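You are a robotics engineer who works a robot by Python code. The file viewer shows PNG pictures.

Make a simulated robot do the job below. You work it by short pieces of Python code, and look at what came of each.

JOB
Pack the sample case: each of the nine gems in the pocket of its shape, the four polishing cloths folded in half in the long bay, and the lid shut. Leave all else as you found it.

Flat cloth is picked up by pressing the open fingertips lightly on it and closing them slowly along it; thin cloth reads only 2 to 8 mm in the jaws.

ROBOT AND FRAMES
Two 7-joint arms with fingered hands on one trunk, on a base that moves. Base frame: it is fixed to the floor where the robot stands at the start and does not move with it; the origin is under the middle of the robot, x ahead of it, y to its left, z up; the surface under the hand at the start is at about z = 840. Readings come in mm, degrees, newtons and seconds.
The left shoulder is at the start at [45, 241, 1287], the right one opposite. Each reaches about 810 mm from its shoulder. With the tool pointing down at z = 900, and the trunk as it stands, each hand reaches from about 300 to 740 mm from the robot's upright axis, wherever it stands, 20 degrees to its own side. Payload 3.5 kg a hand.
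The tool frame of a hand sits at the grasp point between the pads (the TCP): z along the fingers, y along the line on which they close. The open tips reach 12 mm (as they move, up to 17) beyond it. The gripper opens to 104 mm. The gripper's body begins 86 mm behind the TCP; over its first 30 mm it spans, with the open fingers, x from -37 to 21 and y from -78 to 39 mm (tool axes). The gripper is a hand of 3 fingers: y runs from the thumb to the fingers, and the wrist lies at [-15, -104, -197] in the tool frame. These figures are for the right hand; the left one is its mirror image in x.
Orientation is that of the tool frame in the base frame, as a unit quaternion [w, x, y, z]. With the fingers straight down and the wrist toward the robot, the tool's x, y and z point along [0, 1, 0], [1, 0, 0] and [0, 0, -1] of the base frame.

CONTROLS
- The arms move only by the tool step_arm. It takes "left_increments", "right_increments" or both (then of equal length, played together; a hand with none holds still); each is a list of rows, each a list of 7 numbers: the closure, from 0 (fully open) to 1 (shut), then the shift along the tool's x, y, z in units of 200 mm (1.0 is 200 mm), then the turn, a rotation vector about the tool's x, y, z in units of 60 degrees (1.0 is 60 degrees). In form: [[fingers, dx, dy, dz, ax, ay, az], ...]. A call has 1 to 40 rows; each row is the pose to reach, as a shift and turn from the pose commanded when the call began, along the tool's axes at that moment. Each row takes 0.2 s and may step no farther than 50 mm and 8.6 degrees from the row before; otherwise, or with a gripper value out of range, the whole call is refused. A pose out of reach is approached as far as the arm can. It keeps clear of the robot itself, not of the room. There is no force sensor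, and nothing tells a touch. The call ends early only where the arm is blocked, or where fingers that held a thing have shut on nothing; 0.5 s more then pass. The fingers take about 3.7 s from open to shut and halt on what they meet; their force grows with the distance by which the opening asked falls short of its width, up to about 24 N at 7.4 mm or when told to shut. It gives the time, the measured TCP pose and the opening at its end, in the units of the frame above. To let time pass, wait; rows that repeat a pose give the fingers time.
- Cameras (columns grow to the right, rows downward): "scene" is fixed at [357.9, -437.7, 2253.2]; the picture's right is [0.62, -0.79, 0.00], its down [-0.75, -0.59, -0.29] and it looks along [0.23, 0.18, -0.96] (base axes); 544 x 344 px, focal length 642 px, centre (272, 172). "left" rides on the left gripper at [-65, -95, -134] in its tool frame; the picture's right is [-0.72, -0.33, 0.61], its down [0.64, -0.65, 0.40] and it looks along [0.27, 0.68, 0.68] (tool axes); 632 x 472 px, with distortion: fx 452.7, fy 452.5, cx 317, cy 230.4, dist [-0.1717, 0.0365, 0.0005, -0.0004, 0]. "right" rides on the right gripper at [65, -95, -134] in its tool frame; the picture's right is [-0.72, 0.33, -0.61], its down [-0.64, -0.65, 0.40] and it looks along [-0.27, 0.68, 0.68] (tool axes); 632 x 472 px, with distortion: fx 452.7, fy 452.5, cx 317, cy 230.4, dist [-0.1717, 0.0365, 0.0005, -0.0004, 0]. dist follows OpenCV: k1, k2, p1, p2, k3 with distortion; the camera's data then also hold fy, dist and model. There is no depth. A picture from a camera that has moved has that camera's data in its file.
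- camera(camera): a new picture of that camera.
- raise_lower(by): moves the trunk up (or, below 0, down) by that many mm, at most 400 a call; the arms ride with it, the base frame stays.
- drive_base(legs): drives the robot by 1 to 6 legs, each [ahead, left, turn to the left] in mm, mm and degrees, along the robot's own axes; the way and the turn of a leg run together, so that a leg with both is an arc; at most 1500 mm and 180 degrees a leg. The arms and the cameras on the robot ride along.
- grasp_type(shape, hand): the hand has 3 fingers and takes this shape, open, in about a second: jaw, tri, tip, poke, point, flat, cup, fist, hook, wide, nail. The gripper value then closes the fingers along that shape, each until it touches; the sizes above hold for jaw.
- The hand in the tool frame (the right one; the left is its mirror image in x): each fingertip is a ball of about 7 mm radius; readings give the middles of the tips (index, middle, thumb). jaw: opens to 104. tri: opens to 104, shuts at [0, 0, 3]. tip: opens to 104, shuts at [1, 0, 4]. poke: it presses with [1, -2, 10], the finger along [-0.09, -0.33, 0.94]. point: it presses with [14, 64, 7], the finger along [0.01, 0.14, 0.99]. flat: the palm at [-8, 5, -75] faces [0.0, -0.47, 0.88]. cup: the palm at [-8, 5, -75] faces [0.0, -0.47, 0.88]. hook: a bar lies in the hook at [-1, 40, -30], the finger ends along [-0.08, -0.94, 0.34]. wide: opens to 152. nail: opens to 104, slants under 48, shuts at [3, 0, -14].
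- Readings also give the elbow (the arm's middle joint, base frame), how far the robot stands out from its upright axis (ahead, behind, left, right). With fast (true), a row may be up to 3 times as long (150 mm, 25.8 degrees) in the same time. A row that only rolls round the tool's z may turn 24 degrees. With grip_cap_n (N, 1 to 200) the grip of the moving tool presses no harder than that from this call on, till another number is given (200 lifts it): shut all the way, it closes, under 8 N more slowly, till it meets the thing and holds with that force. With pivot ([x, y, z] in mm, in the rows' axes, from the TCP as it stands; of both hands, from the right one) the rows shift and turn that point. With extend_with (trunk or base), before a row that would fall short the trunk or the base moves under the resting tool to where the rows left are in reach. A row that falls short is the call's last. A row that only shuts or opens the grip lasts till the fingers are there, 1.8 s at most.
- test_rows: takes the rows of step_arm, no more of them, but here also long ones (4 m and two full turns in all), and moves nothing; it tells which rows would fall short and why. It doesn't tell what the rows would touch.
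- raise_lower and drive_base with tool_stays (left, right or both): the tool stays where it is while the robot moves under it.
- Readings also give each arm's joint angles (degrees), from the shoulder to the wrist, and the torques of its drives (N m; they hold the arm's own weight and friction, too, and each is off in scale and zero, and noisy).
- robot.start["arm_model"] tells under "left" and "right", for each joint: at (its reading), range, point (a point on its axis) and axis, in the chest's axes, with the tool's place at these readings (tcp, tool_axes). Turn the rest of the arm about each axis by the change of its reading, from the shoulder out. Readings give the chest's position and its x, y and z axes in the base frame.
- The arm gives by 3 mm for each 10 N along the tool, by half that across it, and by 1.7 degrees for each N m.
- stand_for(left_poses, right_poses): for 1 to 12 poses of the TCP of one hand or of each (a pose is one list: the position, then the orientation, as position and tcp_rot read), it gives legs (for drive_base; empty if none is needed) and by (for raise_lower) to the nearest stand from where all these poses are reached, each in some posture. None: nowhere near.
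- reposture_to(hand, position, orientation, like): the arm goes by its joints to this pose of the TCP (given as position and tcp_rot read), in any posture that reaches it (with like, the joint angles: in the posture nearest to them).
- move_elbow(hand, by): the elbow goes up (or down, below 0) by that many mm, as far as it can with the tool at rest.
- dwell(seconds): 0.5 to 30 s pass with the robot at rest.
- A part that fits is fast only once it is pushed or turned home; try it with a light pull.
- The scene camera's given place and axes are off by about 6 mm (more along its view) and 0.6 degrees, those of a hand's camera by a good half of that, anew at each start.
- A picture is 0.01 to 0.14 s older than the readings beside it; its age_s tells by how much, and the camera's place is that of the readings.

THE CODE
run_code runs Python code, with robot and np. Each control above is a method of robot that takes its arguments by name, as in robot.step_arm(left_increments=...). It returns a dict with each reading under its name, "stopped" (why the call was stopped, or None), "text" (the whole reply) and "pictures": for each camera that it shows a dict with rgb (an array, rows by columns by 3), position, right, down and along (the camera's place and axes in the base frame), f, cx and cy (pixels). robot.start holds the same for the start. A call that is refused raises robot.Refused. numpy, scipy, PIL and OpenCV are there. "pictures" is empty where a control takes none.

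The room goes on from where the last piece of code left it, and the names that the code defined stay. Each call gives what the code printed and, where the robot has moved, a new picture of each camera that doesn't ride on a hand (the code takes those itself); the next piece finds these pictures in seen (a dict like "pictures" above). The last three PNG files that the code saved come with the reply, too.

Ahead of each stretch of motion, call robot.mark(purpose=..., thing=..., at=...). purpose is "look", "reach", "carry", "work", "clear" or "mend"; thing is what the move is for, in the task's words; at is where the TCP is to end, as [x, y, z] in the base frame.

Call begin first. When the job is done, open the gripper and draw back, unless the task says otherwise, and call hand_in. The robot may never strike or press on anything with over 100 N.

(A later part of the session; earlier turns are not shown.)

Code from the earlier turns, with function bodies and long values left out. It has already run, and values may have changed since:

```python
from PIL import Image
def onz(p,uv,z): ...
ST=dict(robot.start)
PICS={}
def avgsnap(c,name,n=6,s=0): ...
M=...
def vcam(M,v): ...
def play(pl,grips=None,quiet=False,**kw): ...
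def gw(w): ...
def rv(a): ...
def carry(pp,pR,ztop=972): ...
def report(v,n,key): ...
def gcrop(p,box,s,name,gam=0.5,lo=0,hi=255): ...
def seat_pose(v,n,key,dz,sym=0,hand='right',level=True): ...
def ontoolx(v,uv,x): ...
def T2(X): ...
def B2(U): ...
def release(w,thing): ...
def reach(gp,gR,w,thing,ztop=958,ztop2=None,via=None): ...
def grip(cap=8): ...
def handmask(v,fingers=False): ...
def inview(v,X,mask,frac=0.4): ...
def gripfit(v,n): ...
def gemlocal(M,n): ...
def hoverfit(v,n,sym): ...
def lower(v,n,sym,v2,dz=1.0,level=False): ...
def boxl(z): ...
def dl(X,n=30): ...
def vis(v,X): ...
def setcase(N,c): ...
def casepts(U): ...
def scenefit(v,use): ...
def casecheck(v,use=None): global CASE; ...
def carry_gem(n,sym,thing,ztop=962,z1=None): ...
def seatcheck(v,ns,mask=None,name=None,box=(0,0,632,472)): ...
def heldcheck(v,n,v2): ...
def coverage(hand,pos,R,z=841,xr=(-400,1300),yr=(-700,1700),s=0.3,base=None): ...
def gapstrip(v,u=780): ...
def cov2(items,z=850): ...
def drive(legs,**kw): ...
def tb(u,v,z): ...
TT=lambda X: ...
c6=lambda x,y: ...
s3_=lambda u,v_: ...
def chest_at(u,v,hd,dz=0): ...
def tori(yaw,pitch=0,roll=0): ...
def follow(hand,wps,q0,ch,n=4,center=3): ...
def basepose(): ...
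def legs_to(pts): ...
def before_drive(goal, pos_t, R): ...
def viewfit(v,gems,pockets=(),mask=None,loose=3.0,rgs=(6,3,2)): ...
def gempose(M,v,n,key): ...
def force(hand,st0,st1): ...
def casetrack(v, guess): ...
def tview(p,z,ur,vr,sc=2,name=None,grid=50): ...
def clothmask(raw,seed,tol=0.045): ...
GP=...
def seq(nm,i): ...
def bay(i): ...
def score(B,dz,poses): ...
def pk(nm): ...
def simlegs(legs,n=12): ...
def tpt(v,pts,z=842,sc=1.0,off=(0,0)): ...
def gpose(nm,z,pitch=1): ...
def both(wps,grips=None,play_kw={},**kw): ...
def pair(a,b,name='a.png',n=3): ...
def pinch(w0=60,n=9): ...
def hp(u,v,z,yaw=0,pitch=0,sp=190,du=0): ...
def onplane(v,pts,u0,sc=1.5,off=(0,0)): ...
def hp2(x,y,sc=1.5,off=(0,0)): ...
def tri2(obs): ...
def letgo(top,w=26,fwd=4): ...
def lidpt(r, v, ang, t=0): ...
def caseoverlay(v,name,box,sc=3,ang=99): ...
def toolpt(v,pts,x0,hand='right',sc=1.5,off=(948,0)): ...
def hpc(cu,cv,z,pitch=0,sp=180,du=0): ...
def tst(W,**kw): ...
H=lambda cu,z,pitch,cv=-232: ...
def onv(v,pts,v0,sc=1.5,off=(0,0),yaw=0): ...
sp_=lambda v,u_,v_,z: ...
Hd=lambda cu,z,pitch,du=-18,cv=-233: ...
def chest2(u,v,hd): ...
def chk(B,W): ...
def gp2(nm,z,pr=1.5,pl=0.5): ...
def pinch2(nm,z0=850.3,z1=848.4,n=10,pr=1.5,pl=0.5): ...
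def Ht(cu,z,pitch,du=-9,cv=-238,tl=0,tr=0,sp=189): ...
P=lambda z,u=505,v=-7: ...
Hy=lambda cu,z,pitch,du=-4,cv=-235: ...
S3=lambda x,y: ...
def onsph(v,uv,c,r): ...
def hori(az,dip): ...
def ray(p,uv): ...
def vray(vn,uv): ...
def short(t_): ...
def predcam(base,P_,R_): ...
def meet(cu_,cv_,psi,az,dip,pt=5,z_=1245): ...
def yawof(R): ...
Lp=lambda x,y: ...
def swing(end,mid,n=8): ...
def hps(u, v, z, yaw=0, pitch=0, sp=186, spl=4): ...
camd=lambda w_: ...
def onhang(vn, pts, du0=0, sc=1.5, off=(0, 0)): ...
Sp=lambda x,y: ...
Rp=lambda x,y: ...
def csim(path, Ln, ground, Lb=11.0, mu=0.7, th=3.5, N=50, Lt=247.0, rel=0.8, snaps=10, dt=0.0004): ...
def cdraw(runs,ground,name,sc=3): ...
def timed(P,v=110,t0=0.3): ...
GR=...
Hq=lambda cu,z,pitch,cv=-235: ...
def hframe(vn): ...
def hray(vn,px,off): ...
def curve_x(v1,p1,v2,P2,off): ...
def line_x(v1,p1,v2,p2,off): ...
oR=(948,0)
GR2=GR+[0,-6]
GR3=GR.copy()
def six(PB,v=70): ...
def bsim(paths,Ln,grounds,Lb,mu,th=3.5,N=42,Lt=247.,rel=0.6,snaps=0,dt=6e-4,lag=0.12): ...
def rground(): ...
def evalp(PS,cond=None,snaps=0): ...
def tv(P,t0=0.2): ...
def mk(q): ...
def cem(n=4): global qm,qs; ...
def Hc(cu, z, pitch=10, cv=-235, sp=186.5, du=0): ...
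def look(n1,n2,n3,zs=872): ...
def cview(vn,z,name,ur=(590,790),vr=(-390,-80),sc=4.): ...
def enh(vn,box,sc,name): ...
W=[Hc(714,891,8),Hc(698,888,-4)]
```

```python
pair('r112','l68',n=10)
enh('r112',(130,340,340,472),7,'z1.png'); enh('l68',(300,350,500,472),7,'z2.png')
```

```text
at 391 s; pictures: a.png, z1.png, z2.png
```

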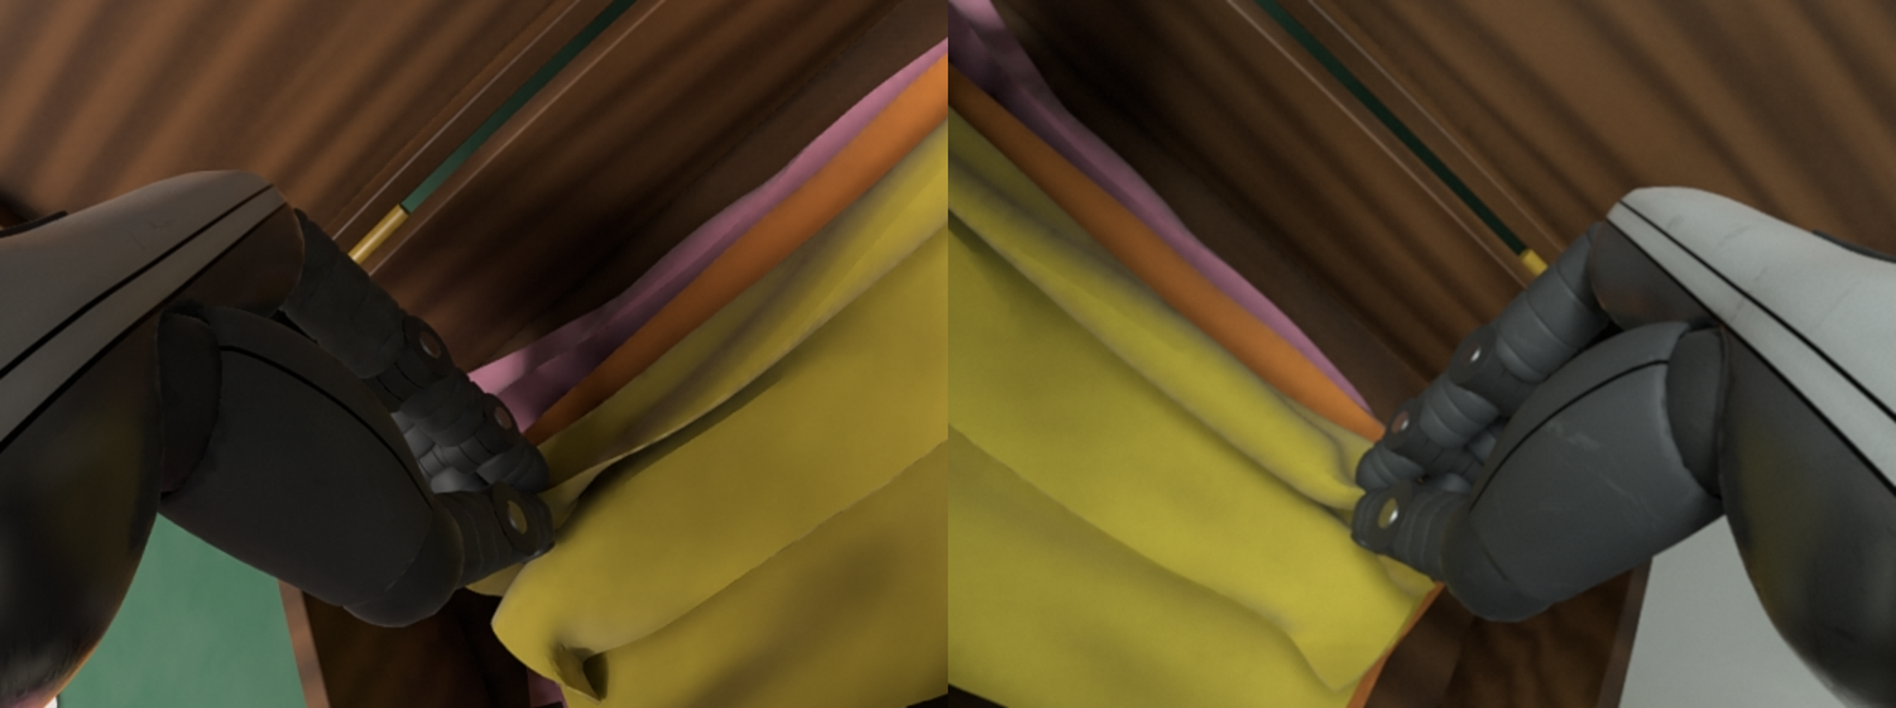

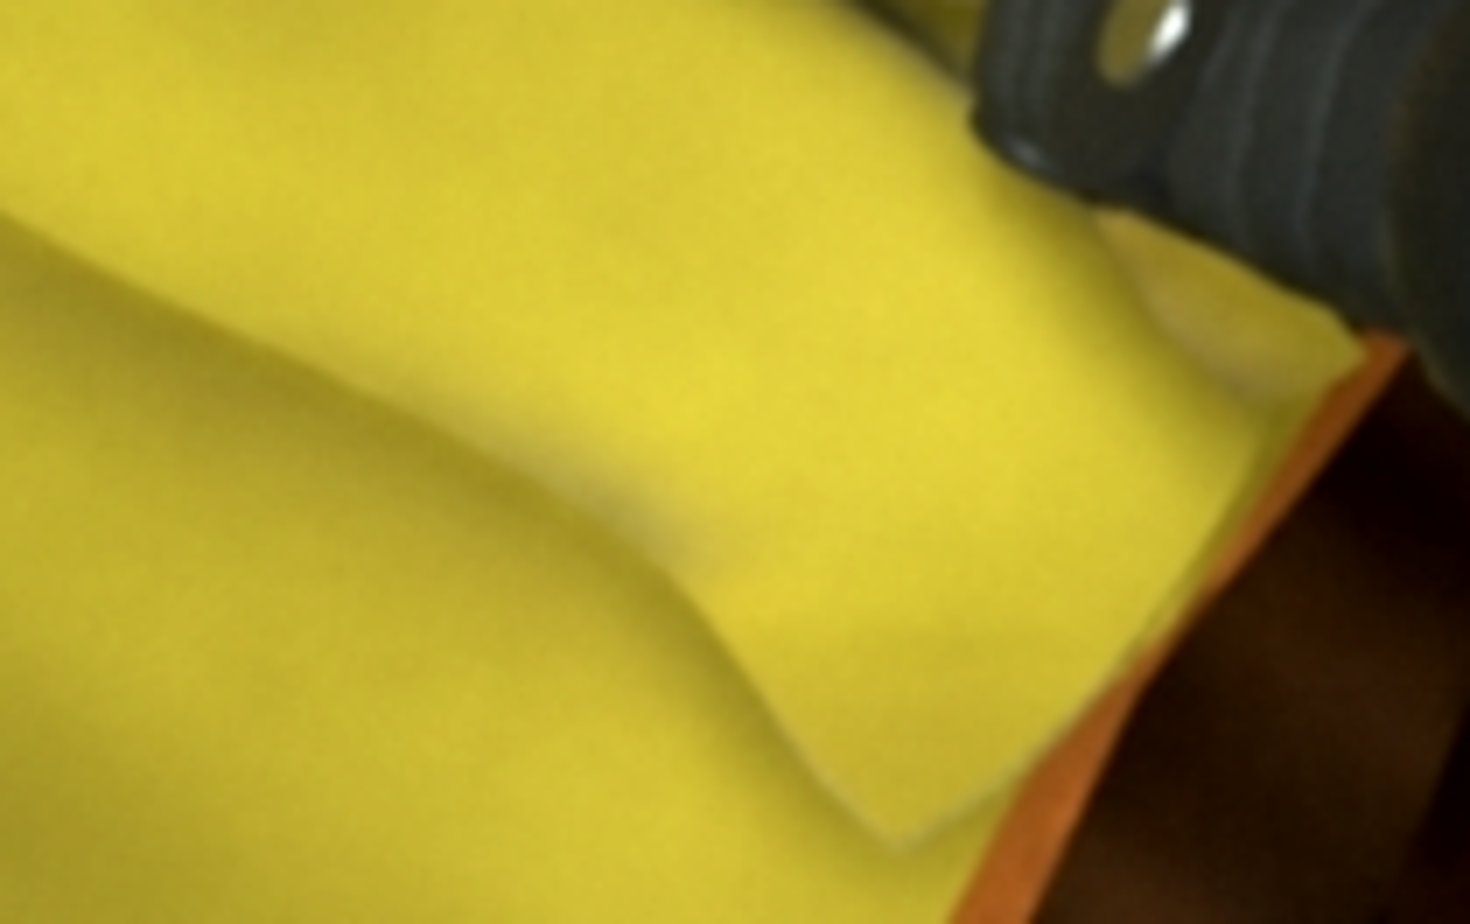

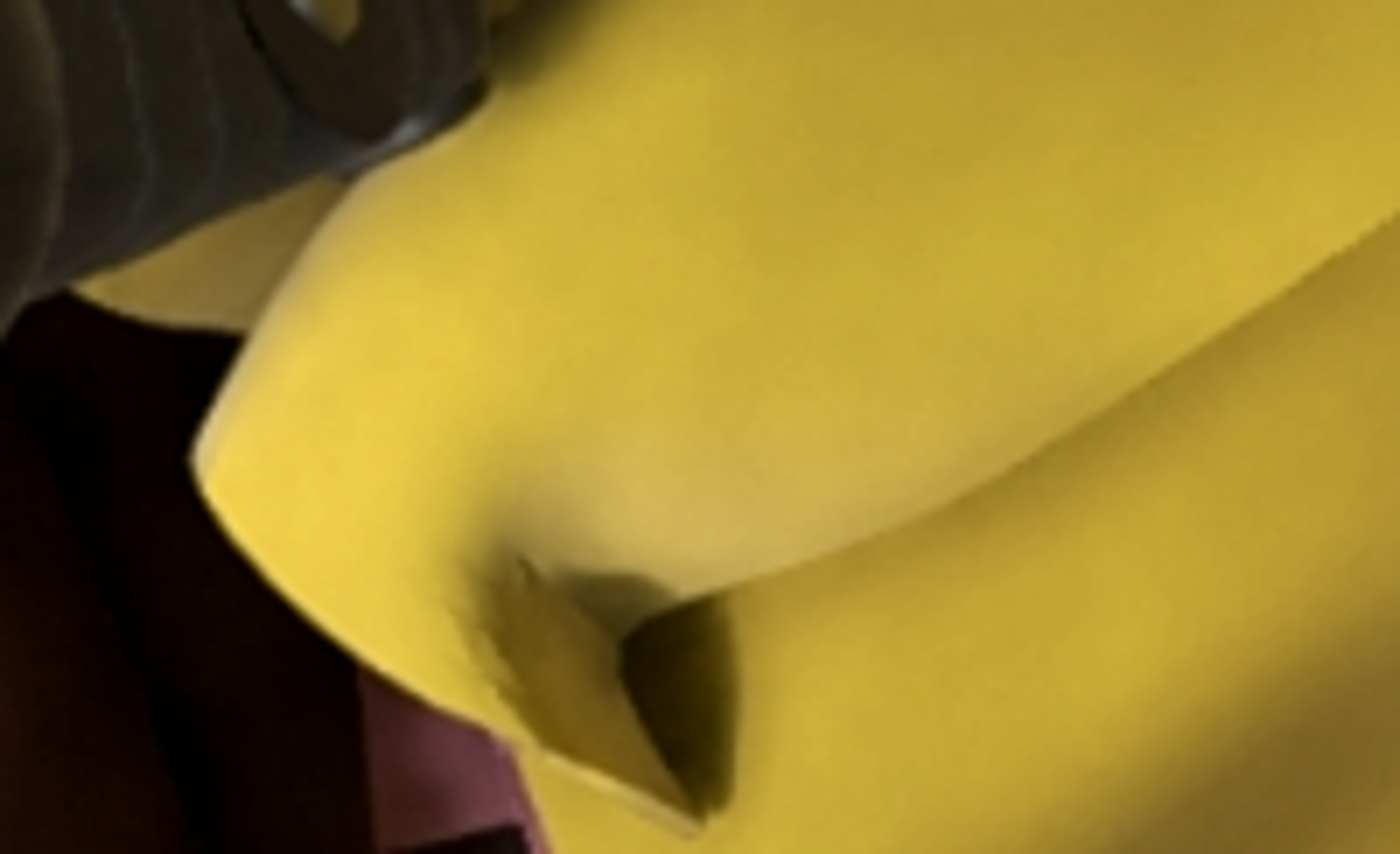

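```python
def cd2(o,idx,grounds,name,labs):
    cdraw([(labs[j],[np.c_[f_[i].real,f_[i].imag] for f_ in o]) for j,i in enumerate(idx)],grounds,name)
C2=[(85,GR,11,.4),(85,GR,11,.8),(80,GR,9,.6),(90,GR2,13,.4),(85,GR3,14,.6),(92,GR,9,.5)]
PC=[(614,1045,10,80),(614,1018,10,80),(660,1005,10,80),(715,925,10,110),(690,945,10,80),(645,966,10,80),(618,968,10,70),(617,948,10,50),(650,940,10,80),(682,920,5,80),(700,890,0,70)]
mx,ce,wd,o=evalp([tv(PC)],C2,snaps=22); print(mx,ce,wd)
cd2(o[8:],range(6),GR,'z1.png',[str((c[0],c[2],c[3])) for c in C2])
```

```text
[[39.17 35.84 47.44 30.39 71.68 53.52]] [[38.05 35.84 40.62 30.39 71.68 53.52]] [[118.77 117.41 124.26 120.7  104.44 119.64]]
at 391 s; pictures: z1.png
```

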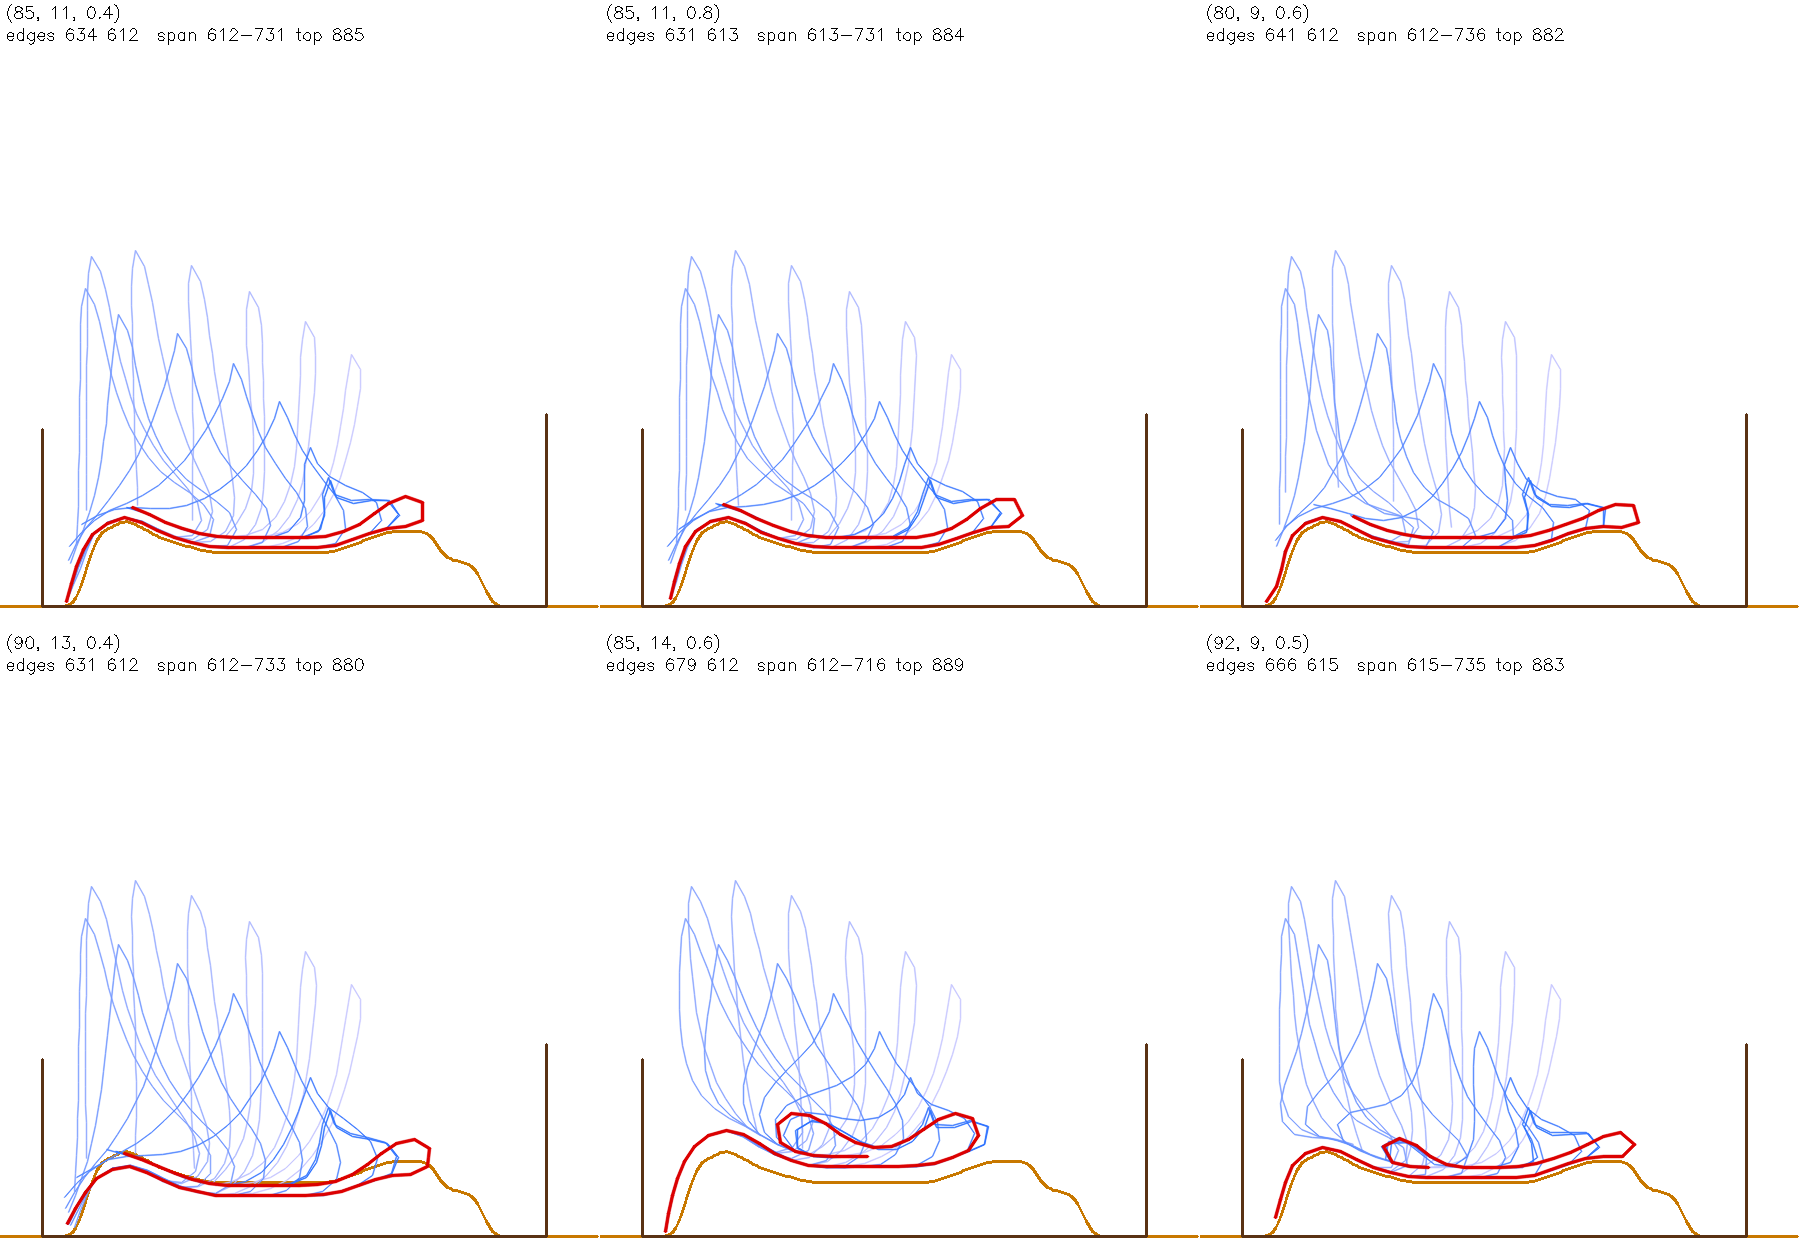

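```python
o0=casepts([[0,0,0]])[0]; ex=casepts([[1,0,0]])[0]-o0; ey=casepts([[0,1,0]])[0]-o0
def CC(X): X=np.atleast_2d(X); return np.c_[(X-o0)@ex,(X-o0)@ey,X[:,2]]
def cray(vn,px,off=(0,0),zs=(855,865,875,885,895),sc=1.5):
    p_=vcam(M,vn); return [CC(onz(p_,hp2(px[0],px[1],sc,off),float(z)))[0].round().astype(int).tolist() for z in zs]
print('long edge R',cray('r112',(952,684),oR)); print('long edge R',cray('r112',(1003,705),oR)); print('long edge L',cray('l68',(945,697)))
print('r110',cray('r110',(1040,685),oR),'\nl66',cray('l66',(860,677)))
print('short edge R',cray('r112',(1100,528),oR)); print('short edge L',cray('l68',(800,535)))
print('short corner R',cray('r112',(1336,691),oR)); print('short corner L',cray('l68',(600,702)))
print('rear fold R',cray('r112',(1200,345),oR)); print('rear fold L',cray('l68',(720,315)))
print(CC(np.array(vcam(M,'s74')['position'])))
```

```text
long edge R [[615, -268, 855], [616, -267, 865], [616, -267, 875], [616, -266, 885], [617, -266, 895]]
long edge R [[617, -279, 855], [617, -278, 865], [618, -277, 875], [618, -276, 885], [618, -275, 895]]
long edge L [[613, -196, 855], [614, -197, 865], [614, -197, 875], [614, -198, 885], [615, -198, 895]]
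r110 [[623, -287, 855], [620, -286, 865], [617, -285, 875], [615, -283, 885], [612, -282, 895]] 
l66 [[625, -180, 855], [622, -181, 865], [619, -182, 875], [616, -184, 885], [613, -185, 895]]
short edge R [[662, -274, 855], [659, -273, 865], [657, -272, 875], [655, -271, 885], [652, -271, 895]]
short edge L [[661, -191, 855], [659, -192, 865], [656, -192, 875], [654, -193, 885], [652, -194, 895]]
short corner R [[661, -350, 855], [658, -345, 865], [656, -340, 875], [654, -335, 885], [652, -330, 895]]
short corner L [[653, -122, 855], [652, -127, 865], [650, -132, 875], [648, -136, 885], [646, -141, 895]]
rear fold R [[719, -265, 855], [713, -264, 865], [708, -264, 875], [702, -264, 885], [697, -264, 895]]
rear fold L [[724, -211, 855], [718, -210, 865], [712, -210, 875], [707, -210, 885], [701, -210, 895]]
[[ 509.1  -346.36 2252.53]]
at 391 s; pictures: none, as the robot has not moved
```

```python
W=[Hc(706,915,4),Hc(692,962,6),Hc(650,974,6),Hc(616,972,6)]
robot.mark(purpose='work',thing='yellow polishing cloth',at=W[-1]['right'][0].tolist())
r=both(W,play_kw=dict(quiet=True),v=16,v0=6,v1=3,acc=4,blend=[12,18,15])
for i in range(4): robot.camera(camera='scene')
look('r113','l69','s75',875)
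```

```text
at 394 s; pictures: scene, a.png, z1.png
```

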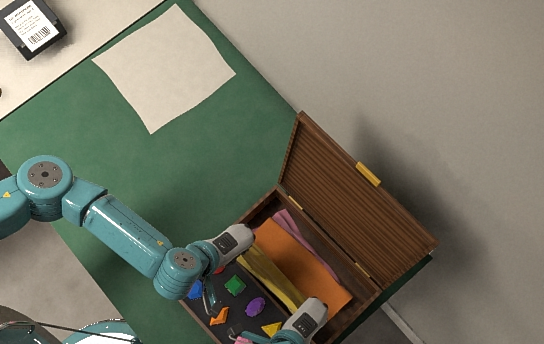

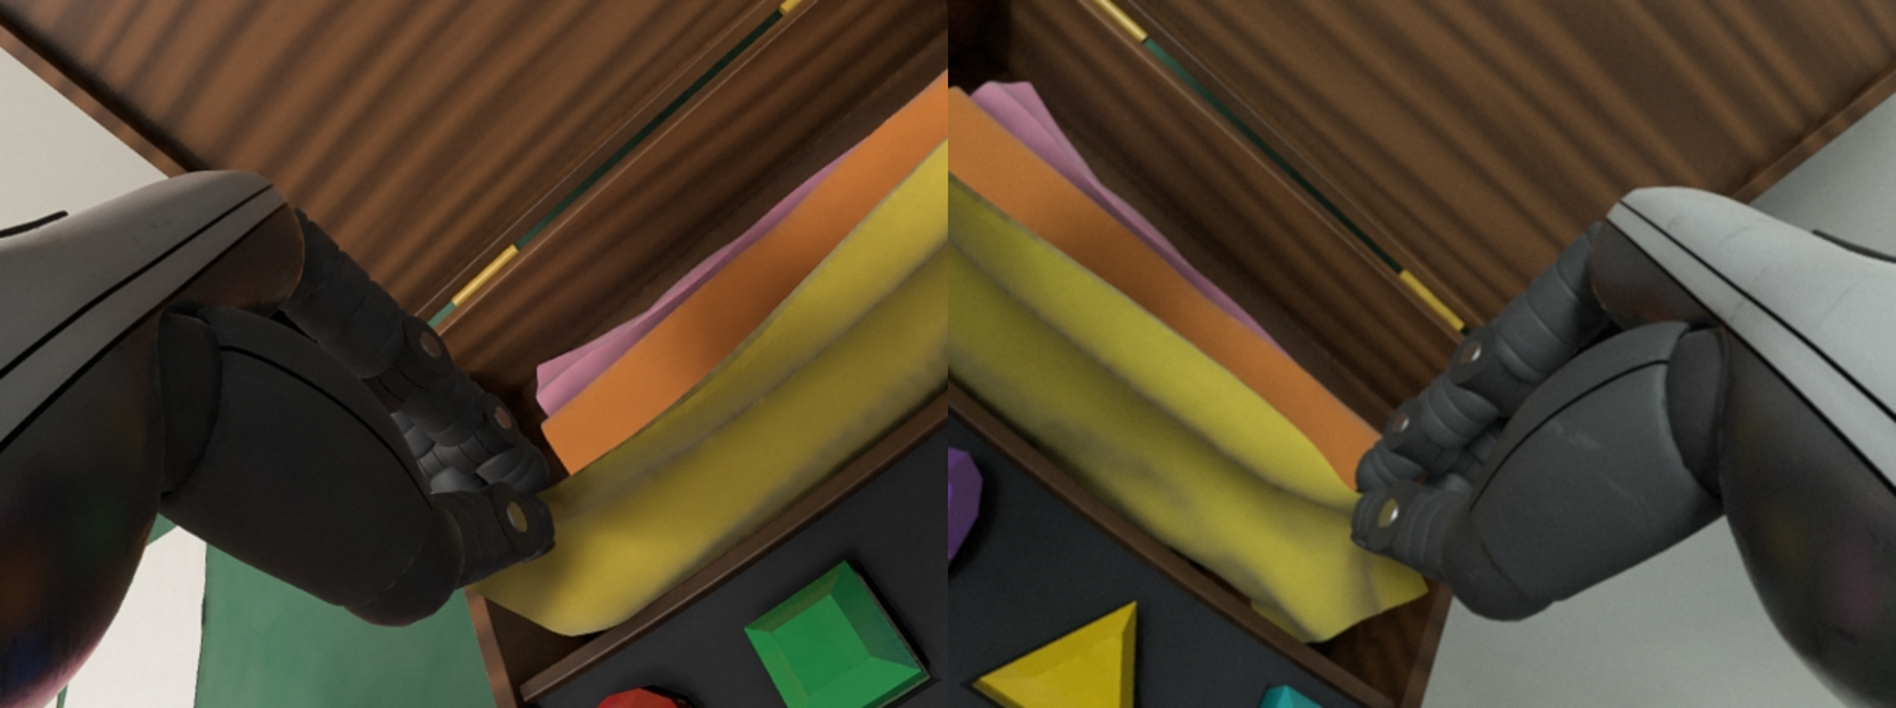

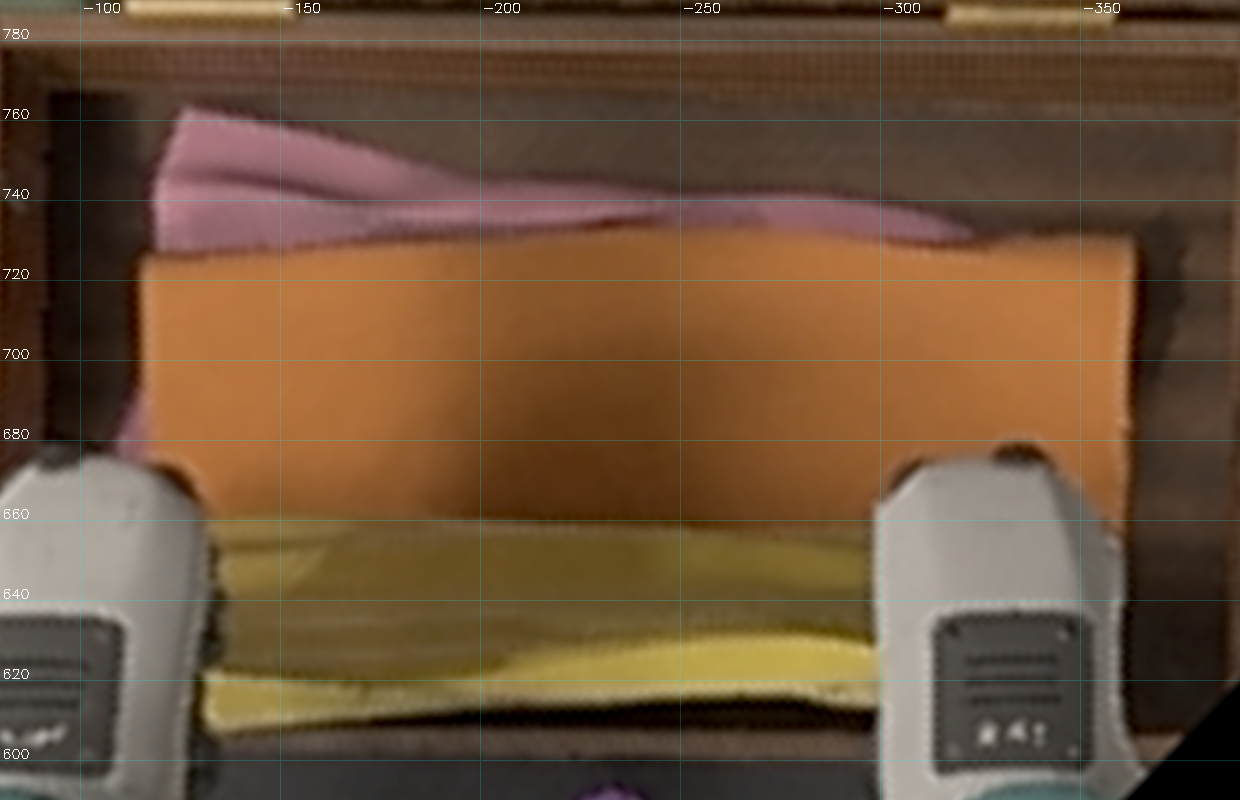

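```python
W=[Hc(614,954,6),Hc(648,945,8),Hc(676,920,10),Hc(689,895,10)]
robot.mark(purpose='work',thing='yellow polishing cloth',at=W[-1]['right'][0].tolist())
r=both(W,play_kw=dict(quiet=True),v=12,v0=6,v1=4,acc=3,blend=[5,14,12])
look('r114','l70','s76',872)
```

```text
at 397 s; pictures: scene, a.png, z1.png
```

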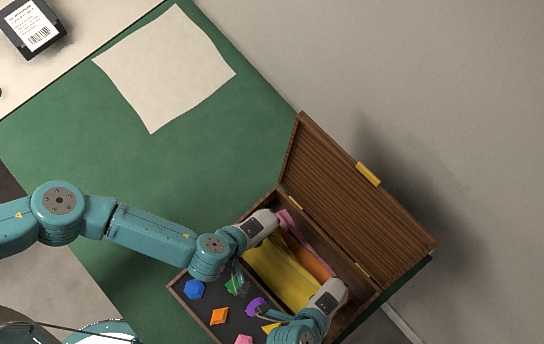

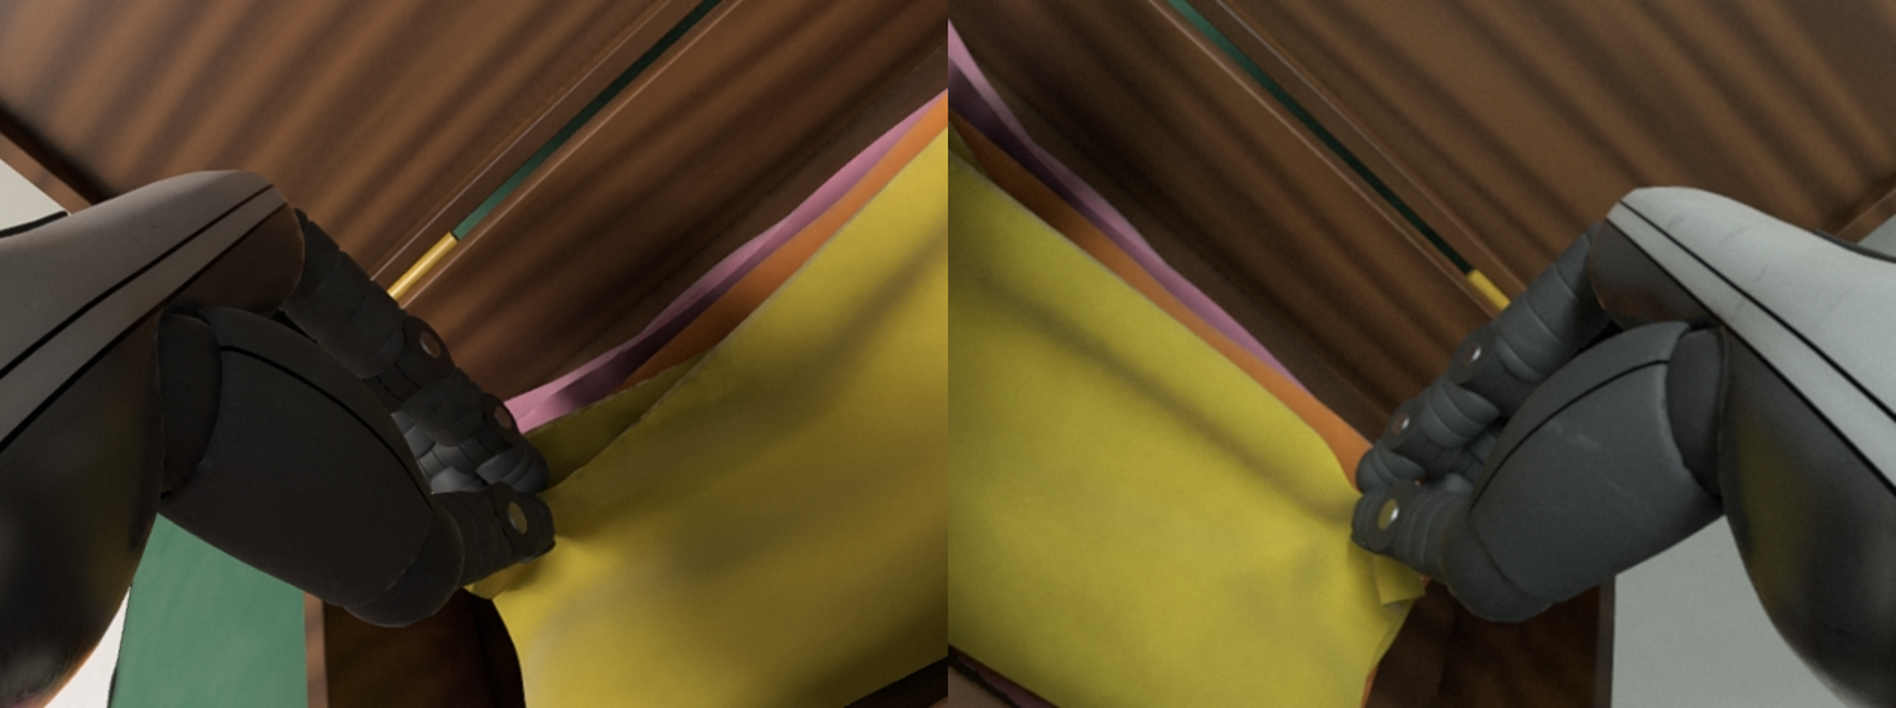

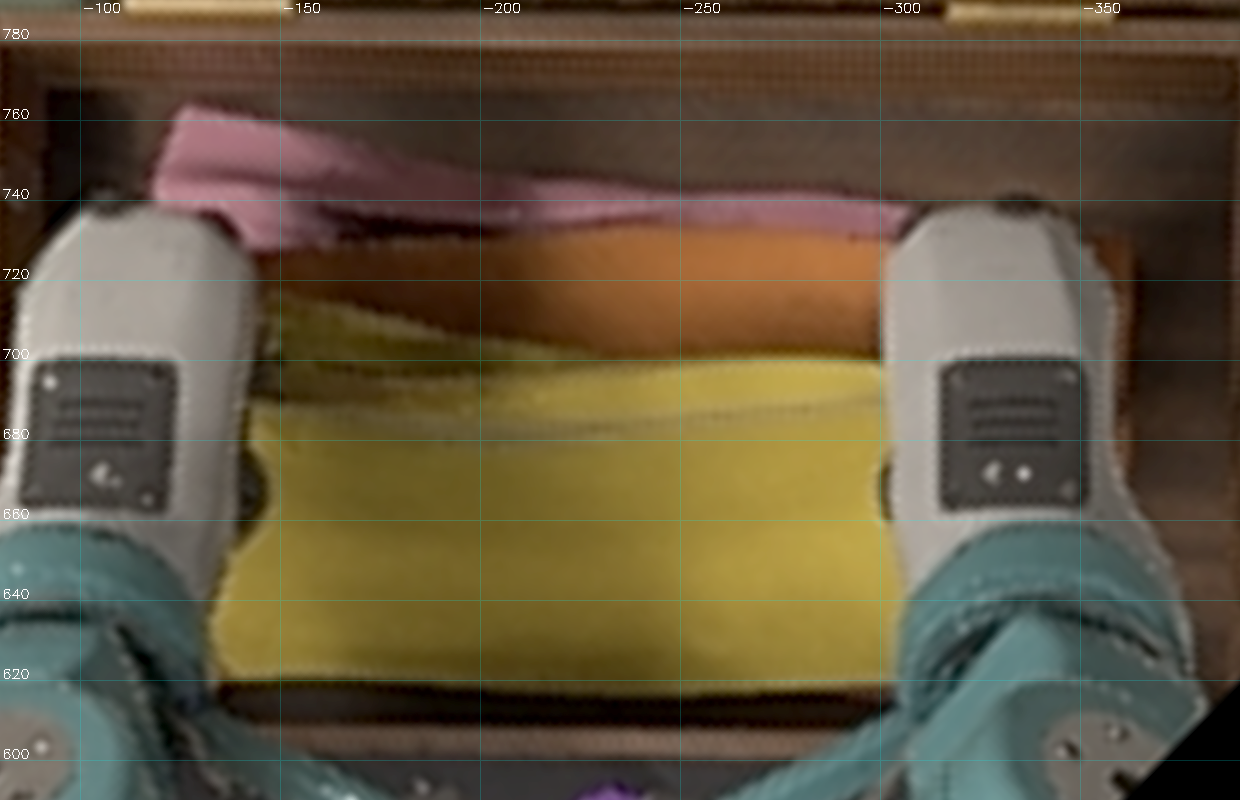

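```python
W=[Hc(680,960,10),Hc(640,1095,10,-225),hp(450,20,1098,1,8,186.5),hp(392,85,1060,0,6,186.5),hp(392,85,1008,0,6,186.5),hp(445,85,990,0,6,186.5),hp(500,85,950,0,6,186.5),hp(580,85,866,0,8,186.5)]
n_,t_=tst(W); print(n_,short(t_))
if 'short' not in t_:
    robot.mark(purpose='mend',thing='yellow polishing cloth',at=W[-1]['right'][0].tolist())
    r=both(W[:5],play_kw=dict(quiet=True),v=34,v0=8,v1=5,acc=6,blend=[30,40,50,25])
    pair('r115','l71',n=1,name='z2.png')
    r=both(W[5:],play_kw=dict(quiet=True),v=22,v0=8,v1=5,acc=5,blend=[20,25])
    pair('r116','l72',n=2); p=avgsnap('scene','s77',4); tview(vcam(M,'s77'),842,(340,660),(-80,270),2.5,'z1.png')
```

```text
25 left hand would fall short: row 16 (row 16: joint 4 at its end (1 is at the shoulder); short by 19.0 mm and 0.0 degrees; another posture of the arm reaches the last pose; with extend_with the robot lo
at 397 s; pictures: scene
```

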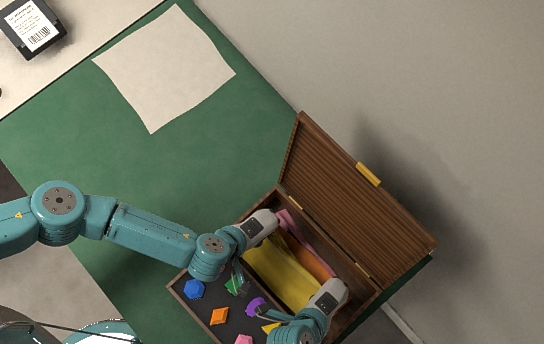

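```python
W=[Hc(680,960,10),Hc(640,1095,10,-225),hp(480,20,1098,1,6,186.5),hp(440,82,1060,0,4,186.5),hp(438,82,1008,0,4,186.5),hp(490,82,990,0,6,186.5),hp(545,82,950,0,6,186.5),hp(625,82,866,0,8,186.5)]
n_,t_=tst(W); print(n_,short(t_))
if 'short' not in t_:
    robot.mark(purpose='mend',thing='yellow polishing cloth',at=W[-1]['right'][0].tolist())
    r=both(W[:5],play_kw=dict(quiet=True),v=34,v0=8,v1=5,acc=6,blend=[30,40,50,25])
    if r:
        pair('r115','l71',n=1,name='z2.png')
        r=both(W[5:],play_kw=dict(quiet=True),v=22,v0=8,v1=5,acc=5,blend=[20,25])
        pair('r116','l72',n=2); p=avgsnap('scene','s77',4); tview(vcam(M,'s77'),842,(380,700),(-80,270),2.5,'z1.png')
```

```text
25 right hand would fall short: row 24, 25 (row 24: joint 2 at its end (1 is at the shoulder); short by 7.0 mm and 0.0 degrees; the last pose is in reach with the trunk moved by -100.0 mm; with extend_wi
at 397 s; pictures: scene
```

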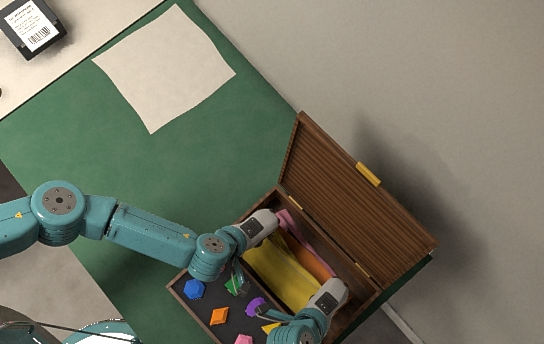

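```python
for u0,u1,pt in [(428,608,12),(422,602,12),(428,608,18),(420,595,16)]:
    W=[Hc(680,960,10),Hc(640,1095,10,-225),hp(480,20,1098,1,6,186.5),hp(u0+8,80,1060,0,0,186.5),hp(u0,80,1008,0,0,186.5),hp(u0+52,80,990,0,4,186.5),hp(u0+105,80,950,0,8,186.5),hp(u1,80,866,0,pt,186.5)]
    n_,t_=tst(W); print(u0,u1,pt,n_,short(t_))
    if 'short' not in t_: break
if 'short' not in t_:
    robot.mark(purpose='mend',thing='yellow polishing cloth',at=W[-1]['right'][0].tolist())
    r=both(W[:5],play_kw=dict(quiet=True),v=34,v0=8,v1=5,acc=6,blend=[30,40,50,25])
    if r:
        pair('r115','l71',n=1,name='z2.png')
        r=both(W[5:],play_kw=dict(quiet=True),v=22,v0=8,v1=5,acc=5,blend=[20,25])
        pair('r116','l72',n=2); p=avgsnap('scene','s77',4); tview(vcam(M,'s77'),842,(380,700),(-80,270),2.5,'z1.png')
```

```text
428 608 12 24 OK
at 406 s; pictures: scene, z2.png, a.png, z1.png
```

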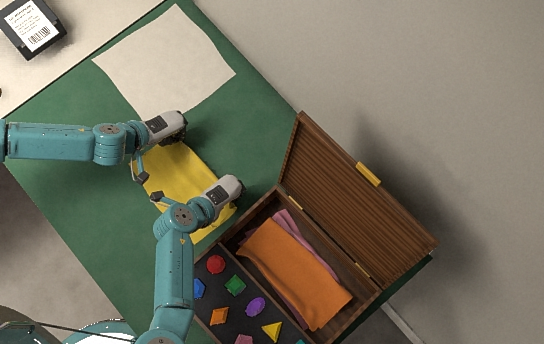

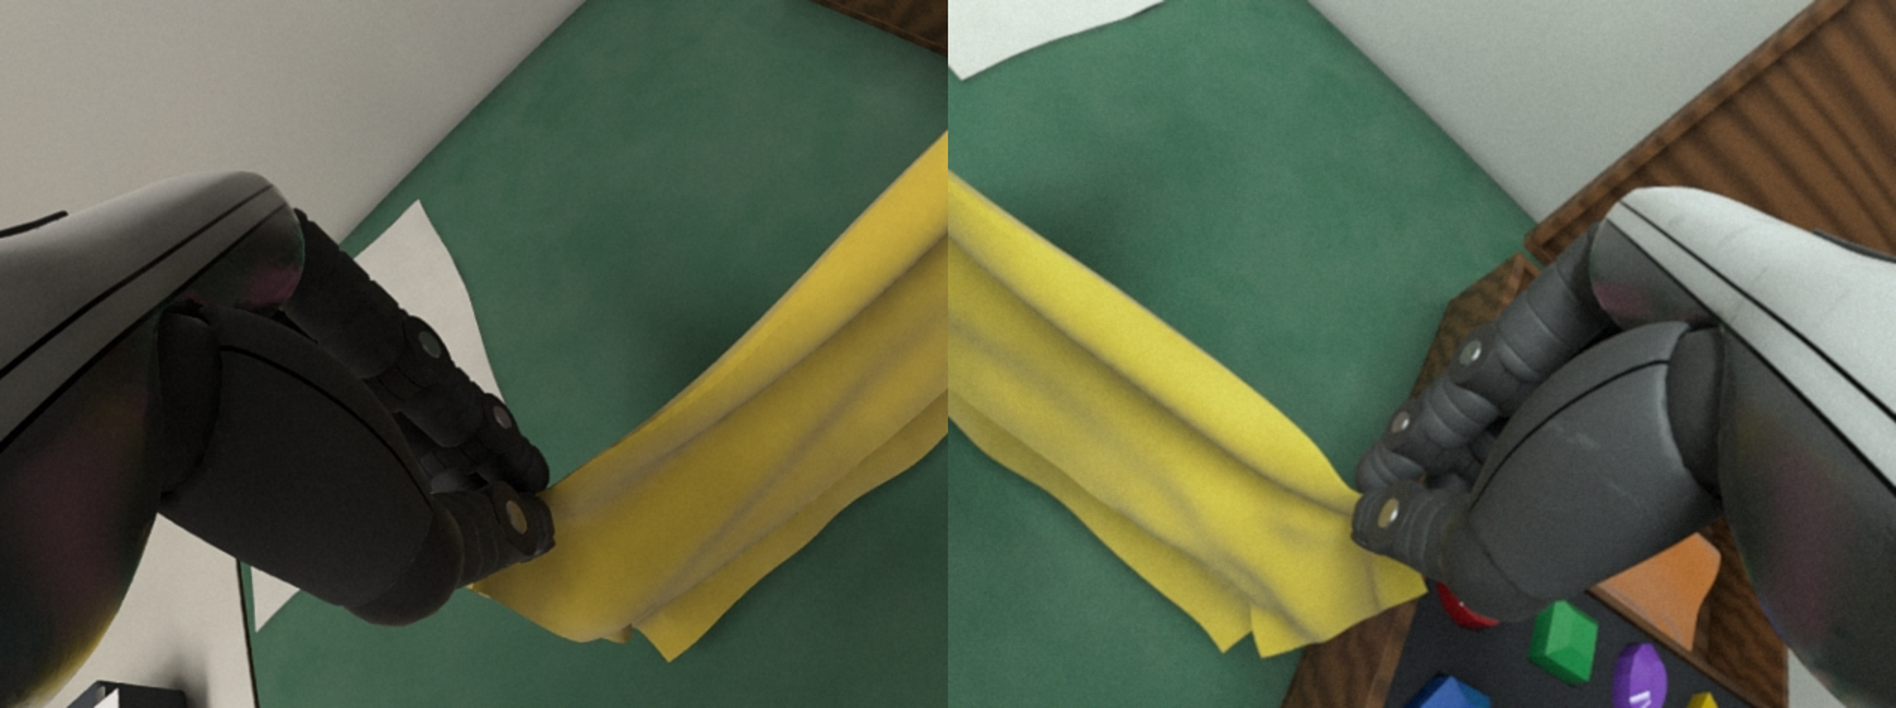

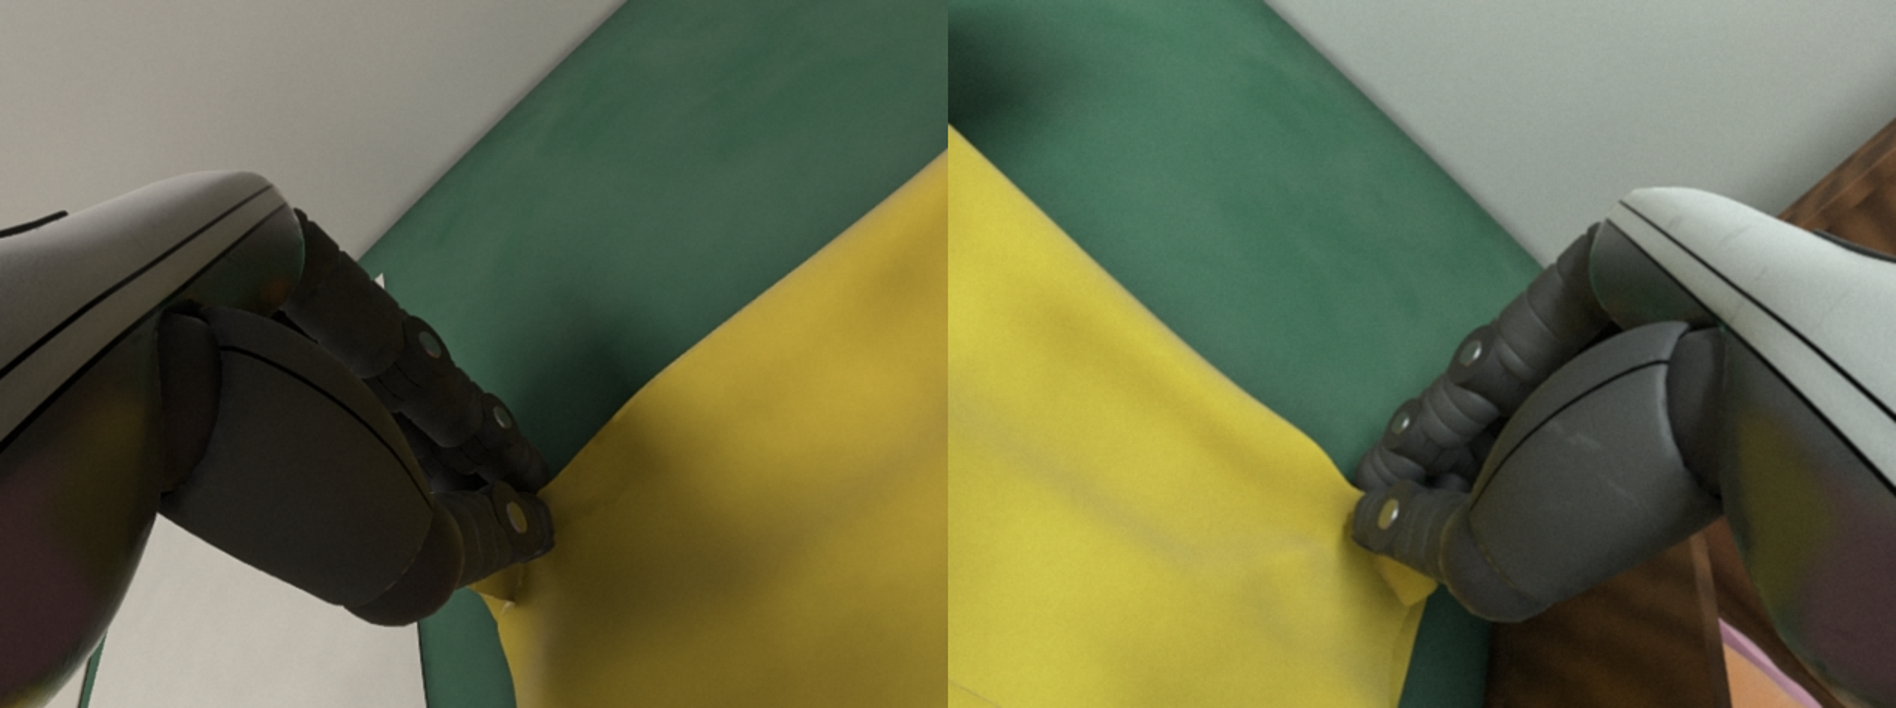

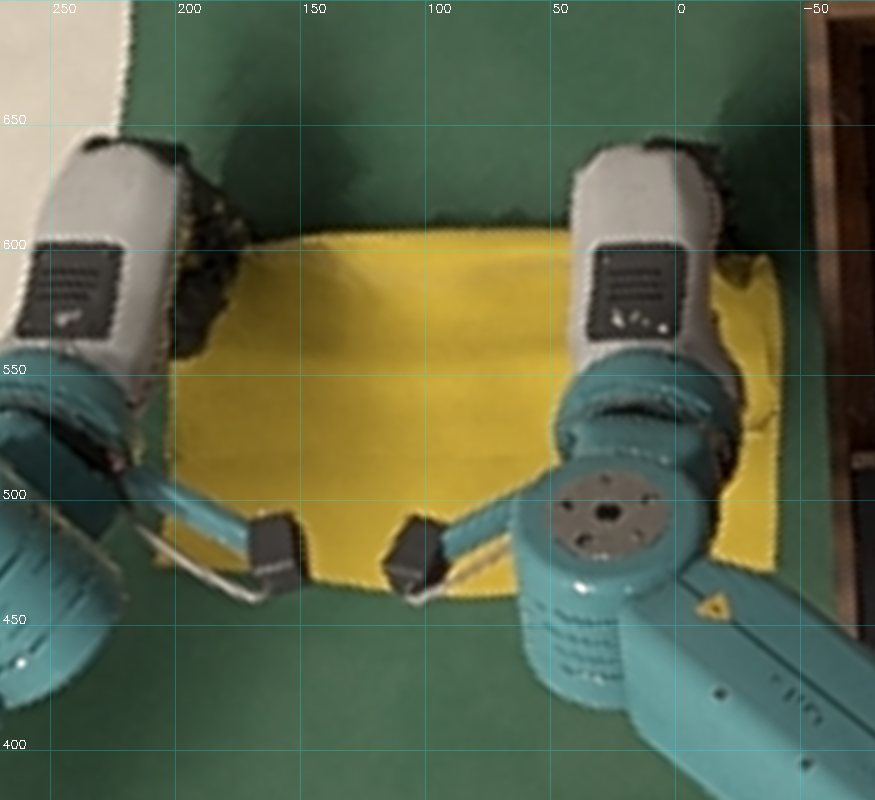

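```python
robot.mark(purpose='mend',thing='yellow polishing cloth',at=tb(496,-12,866).tolist())
G=[hp(608+i,80,866+0.5*i,0,12,186.5) for i in range(1,6)]
r=play({hd:[g[hd] for g in G] for hd in('right','left')},{'right':gw(28),'left':gw(28)},quiet=True); print(ST['right_gripper_width'],ST['left_gripper_width'])
GP['y4']=((497,-12),(498,178))
r=both([hp(610,81,898,0,8,187),hp(515,83,892,0,3,190),gp2('y4',868)],play_kw=dict(quiet=True),v=26,v0=8,v1=6,acc=7,blend=[16,16])
def tlook(n1,n2,n3,ur,vl,vr,vs):
    pair(n1,n2,n=3); avgsnap('scene',n3,4); tview(vcam(M,n3),842,(ur[0]-30,ur[1]+60),vs,2.5,'z1.png')
    tview(vcam(M,n2),842,ur,vl,4,'z2.png',grid=20); a_=np.array(Image.open('z2.png')); tview(vcam(M,n1),842,ur,vr,4,'z2.png',grid=20)
    Image.fromarray(np.hstack([a_,np.array(Image.open('z2.png'))])).save('z2.png')
tlook('r117','l73','s78',(440,630),(60,240),(-70,110),(-80,270))
```

```text
28.2 30.4
at 409 s; pictures: scene, a.png, z1.png, z2.png
```

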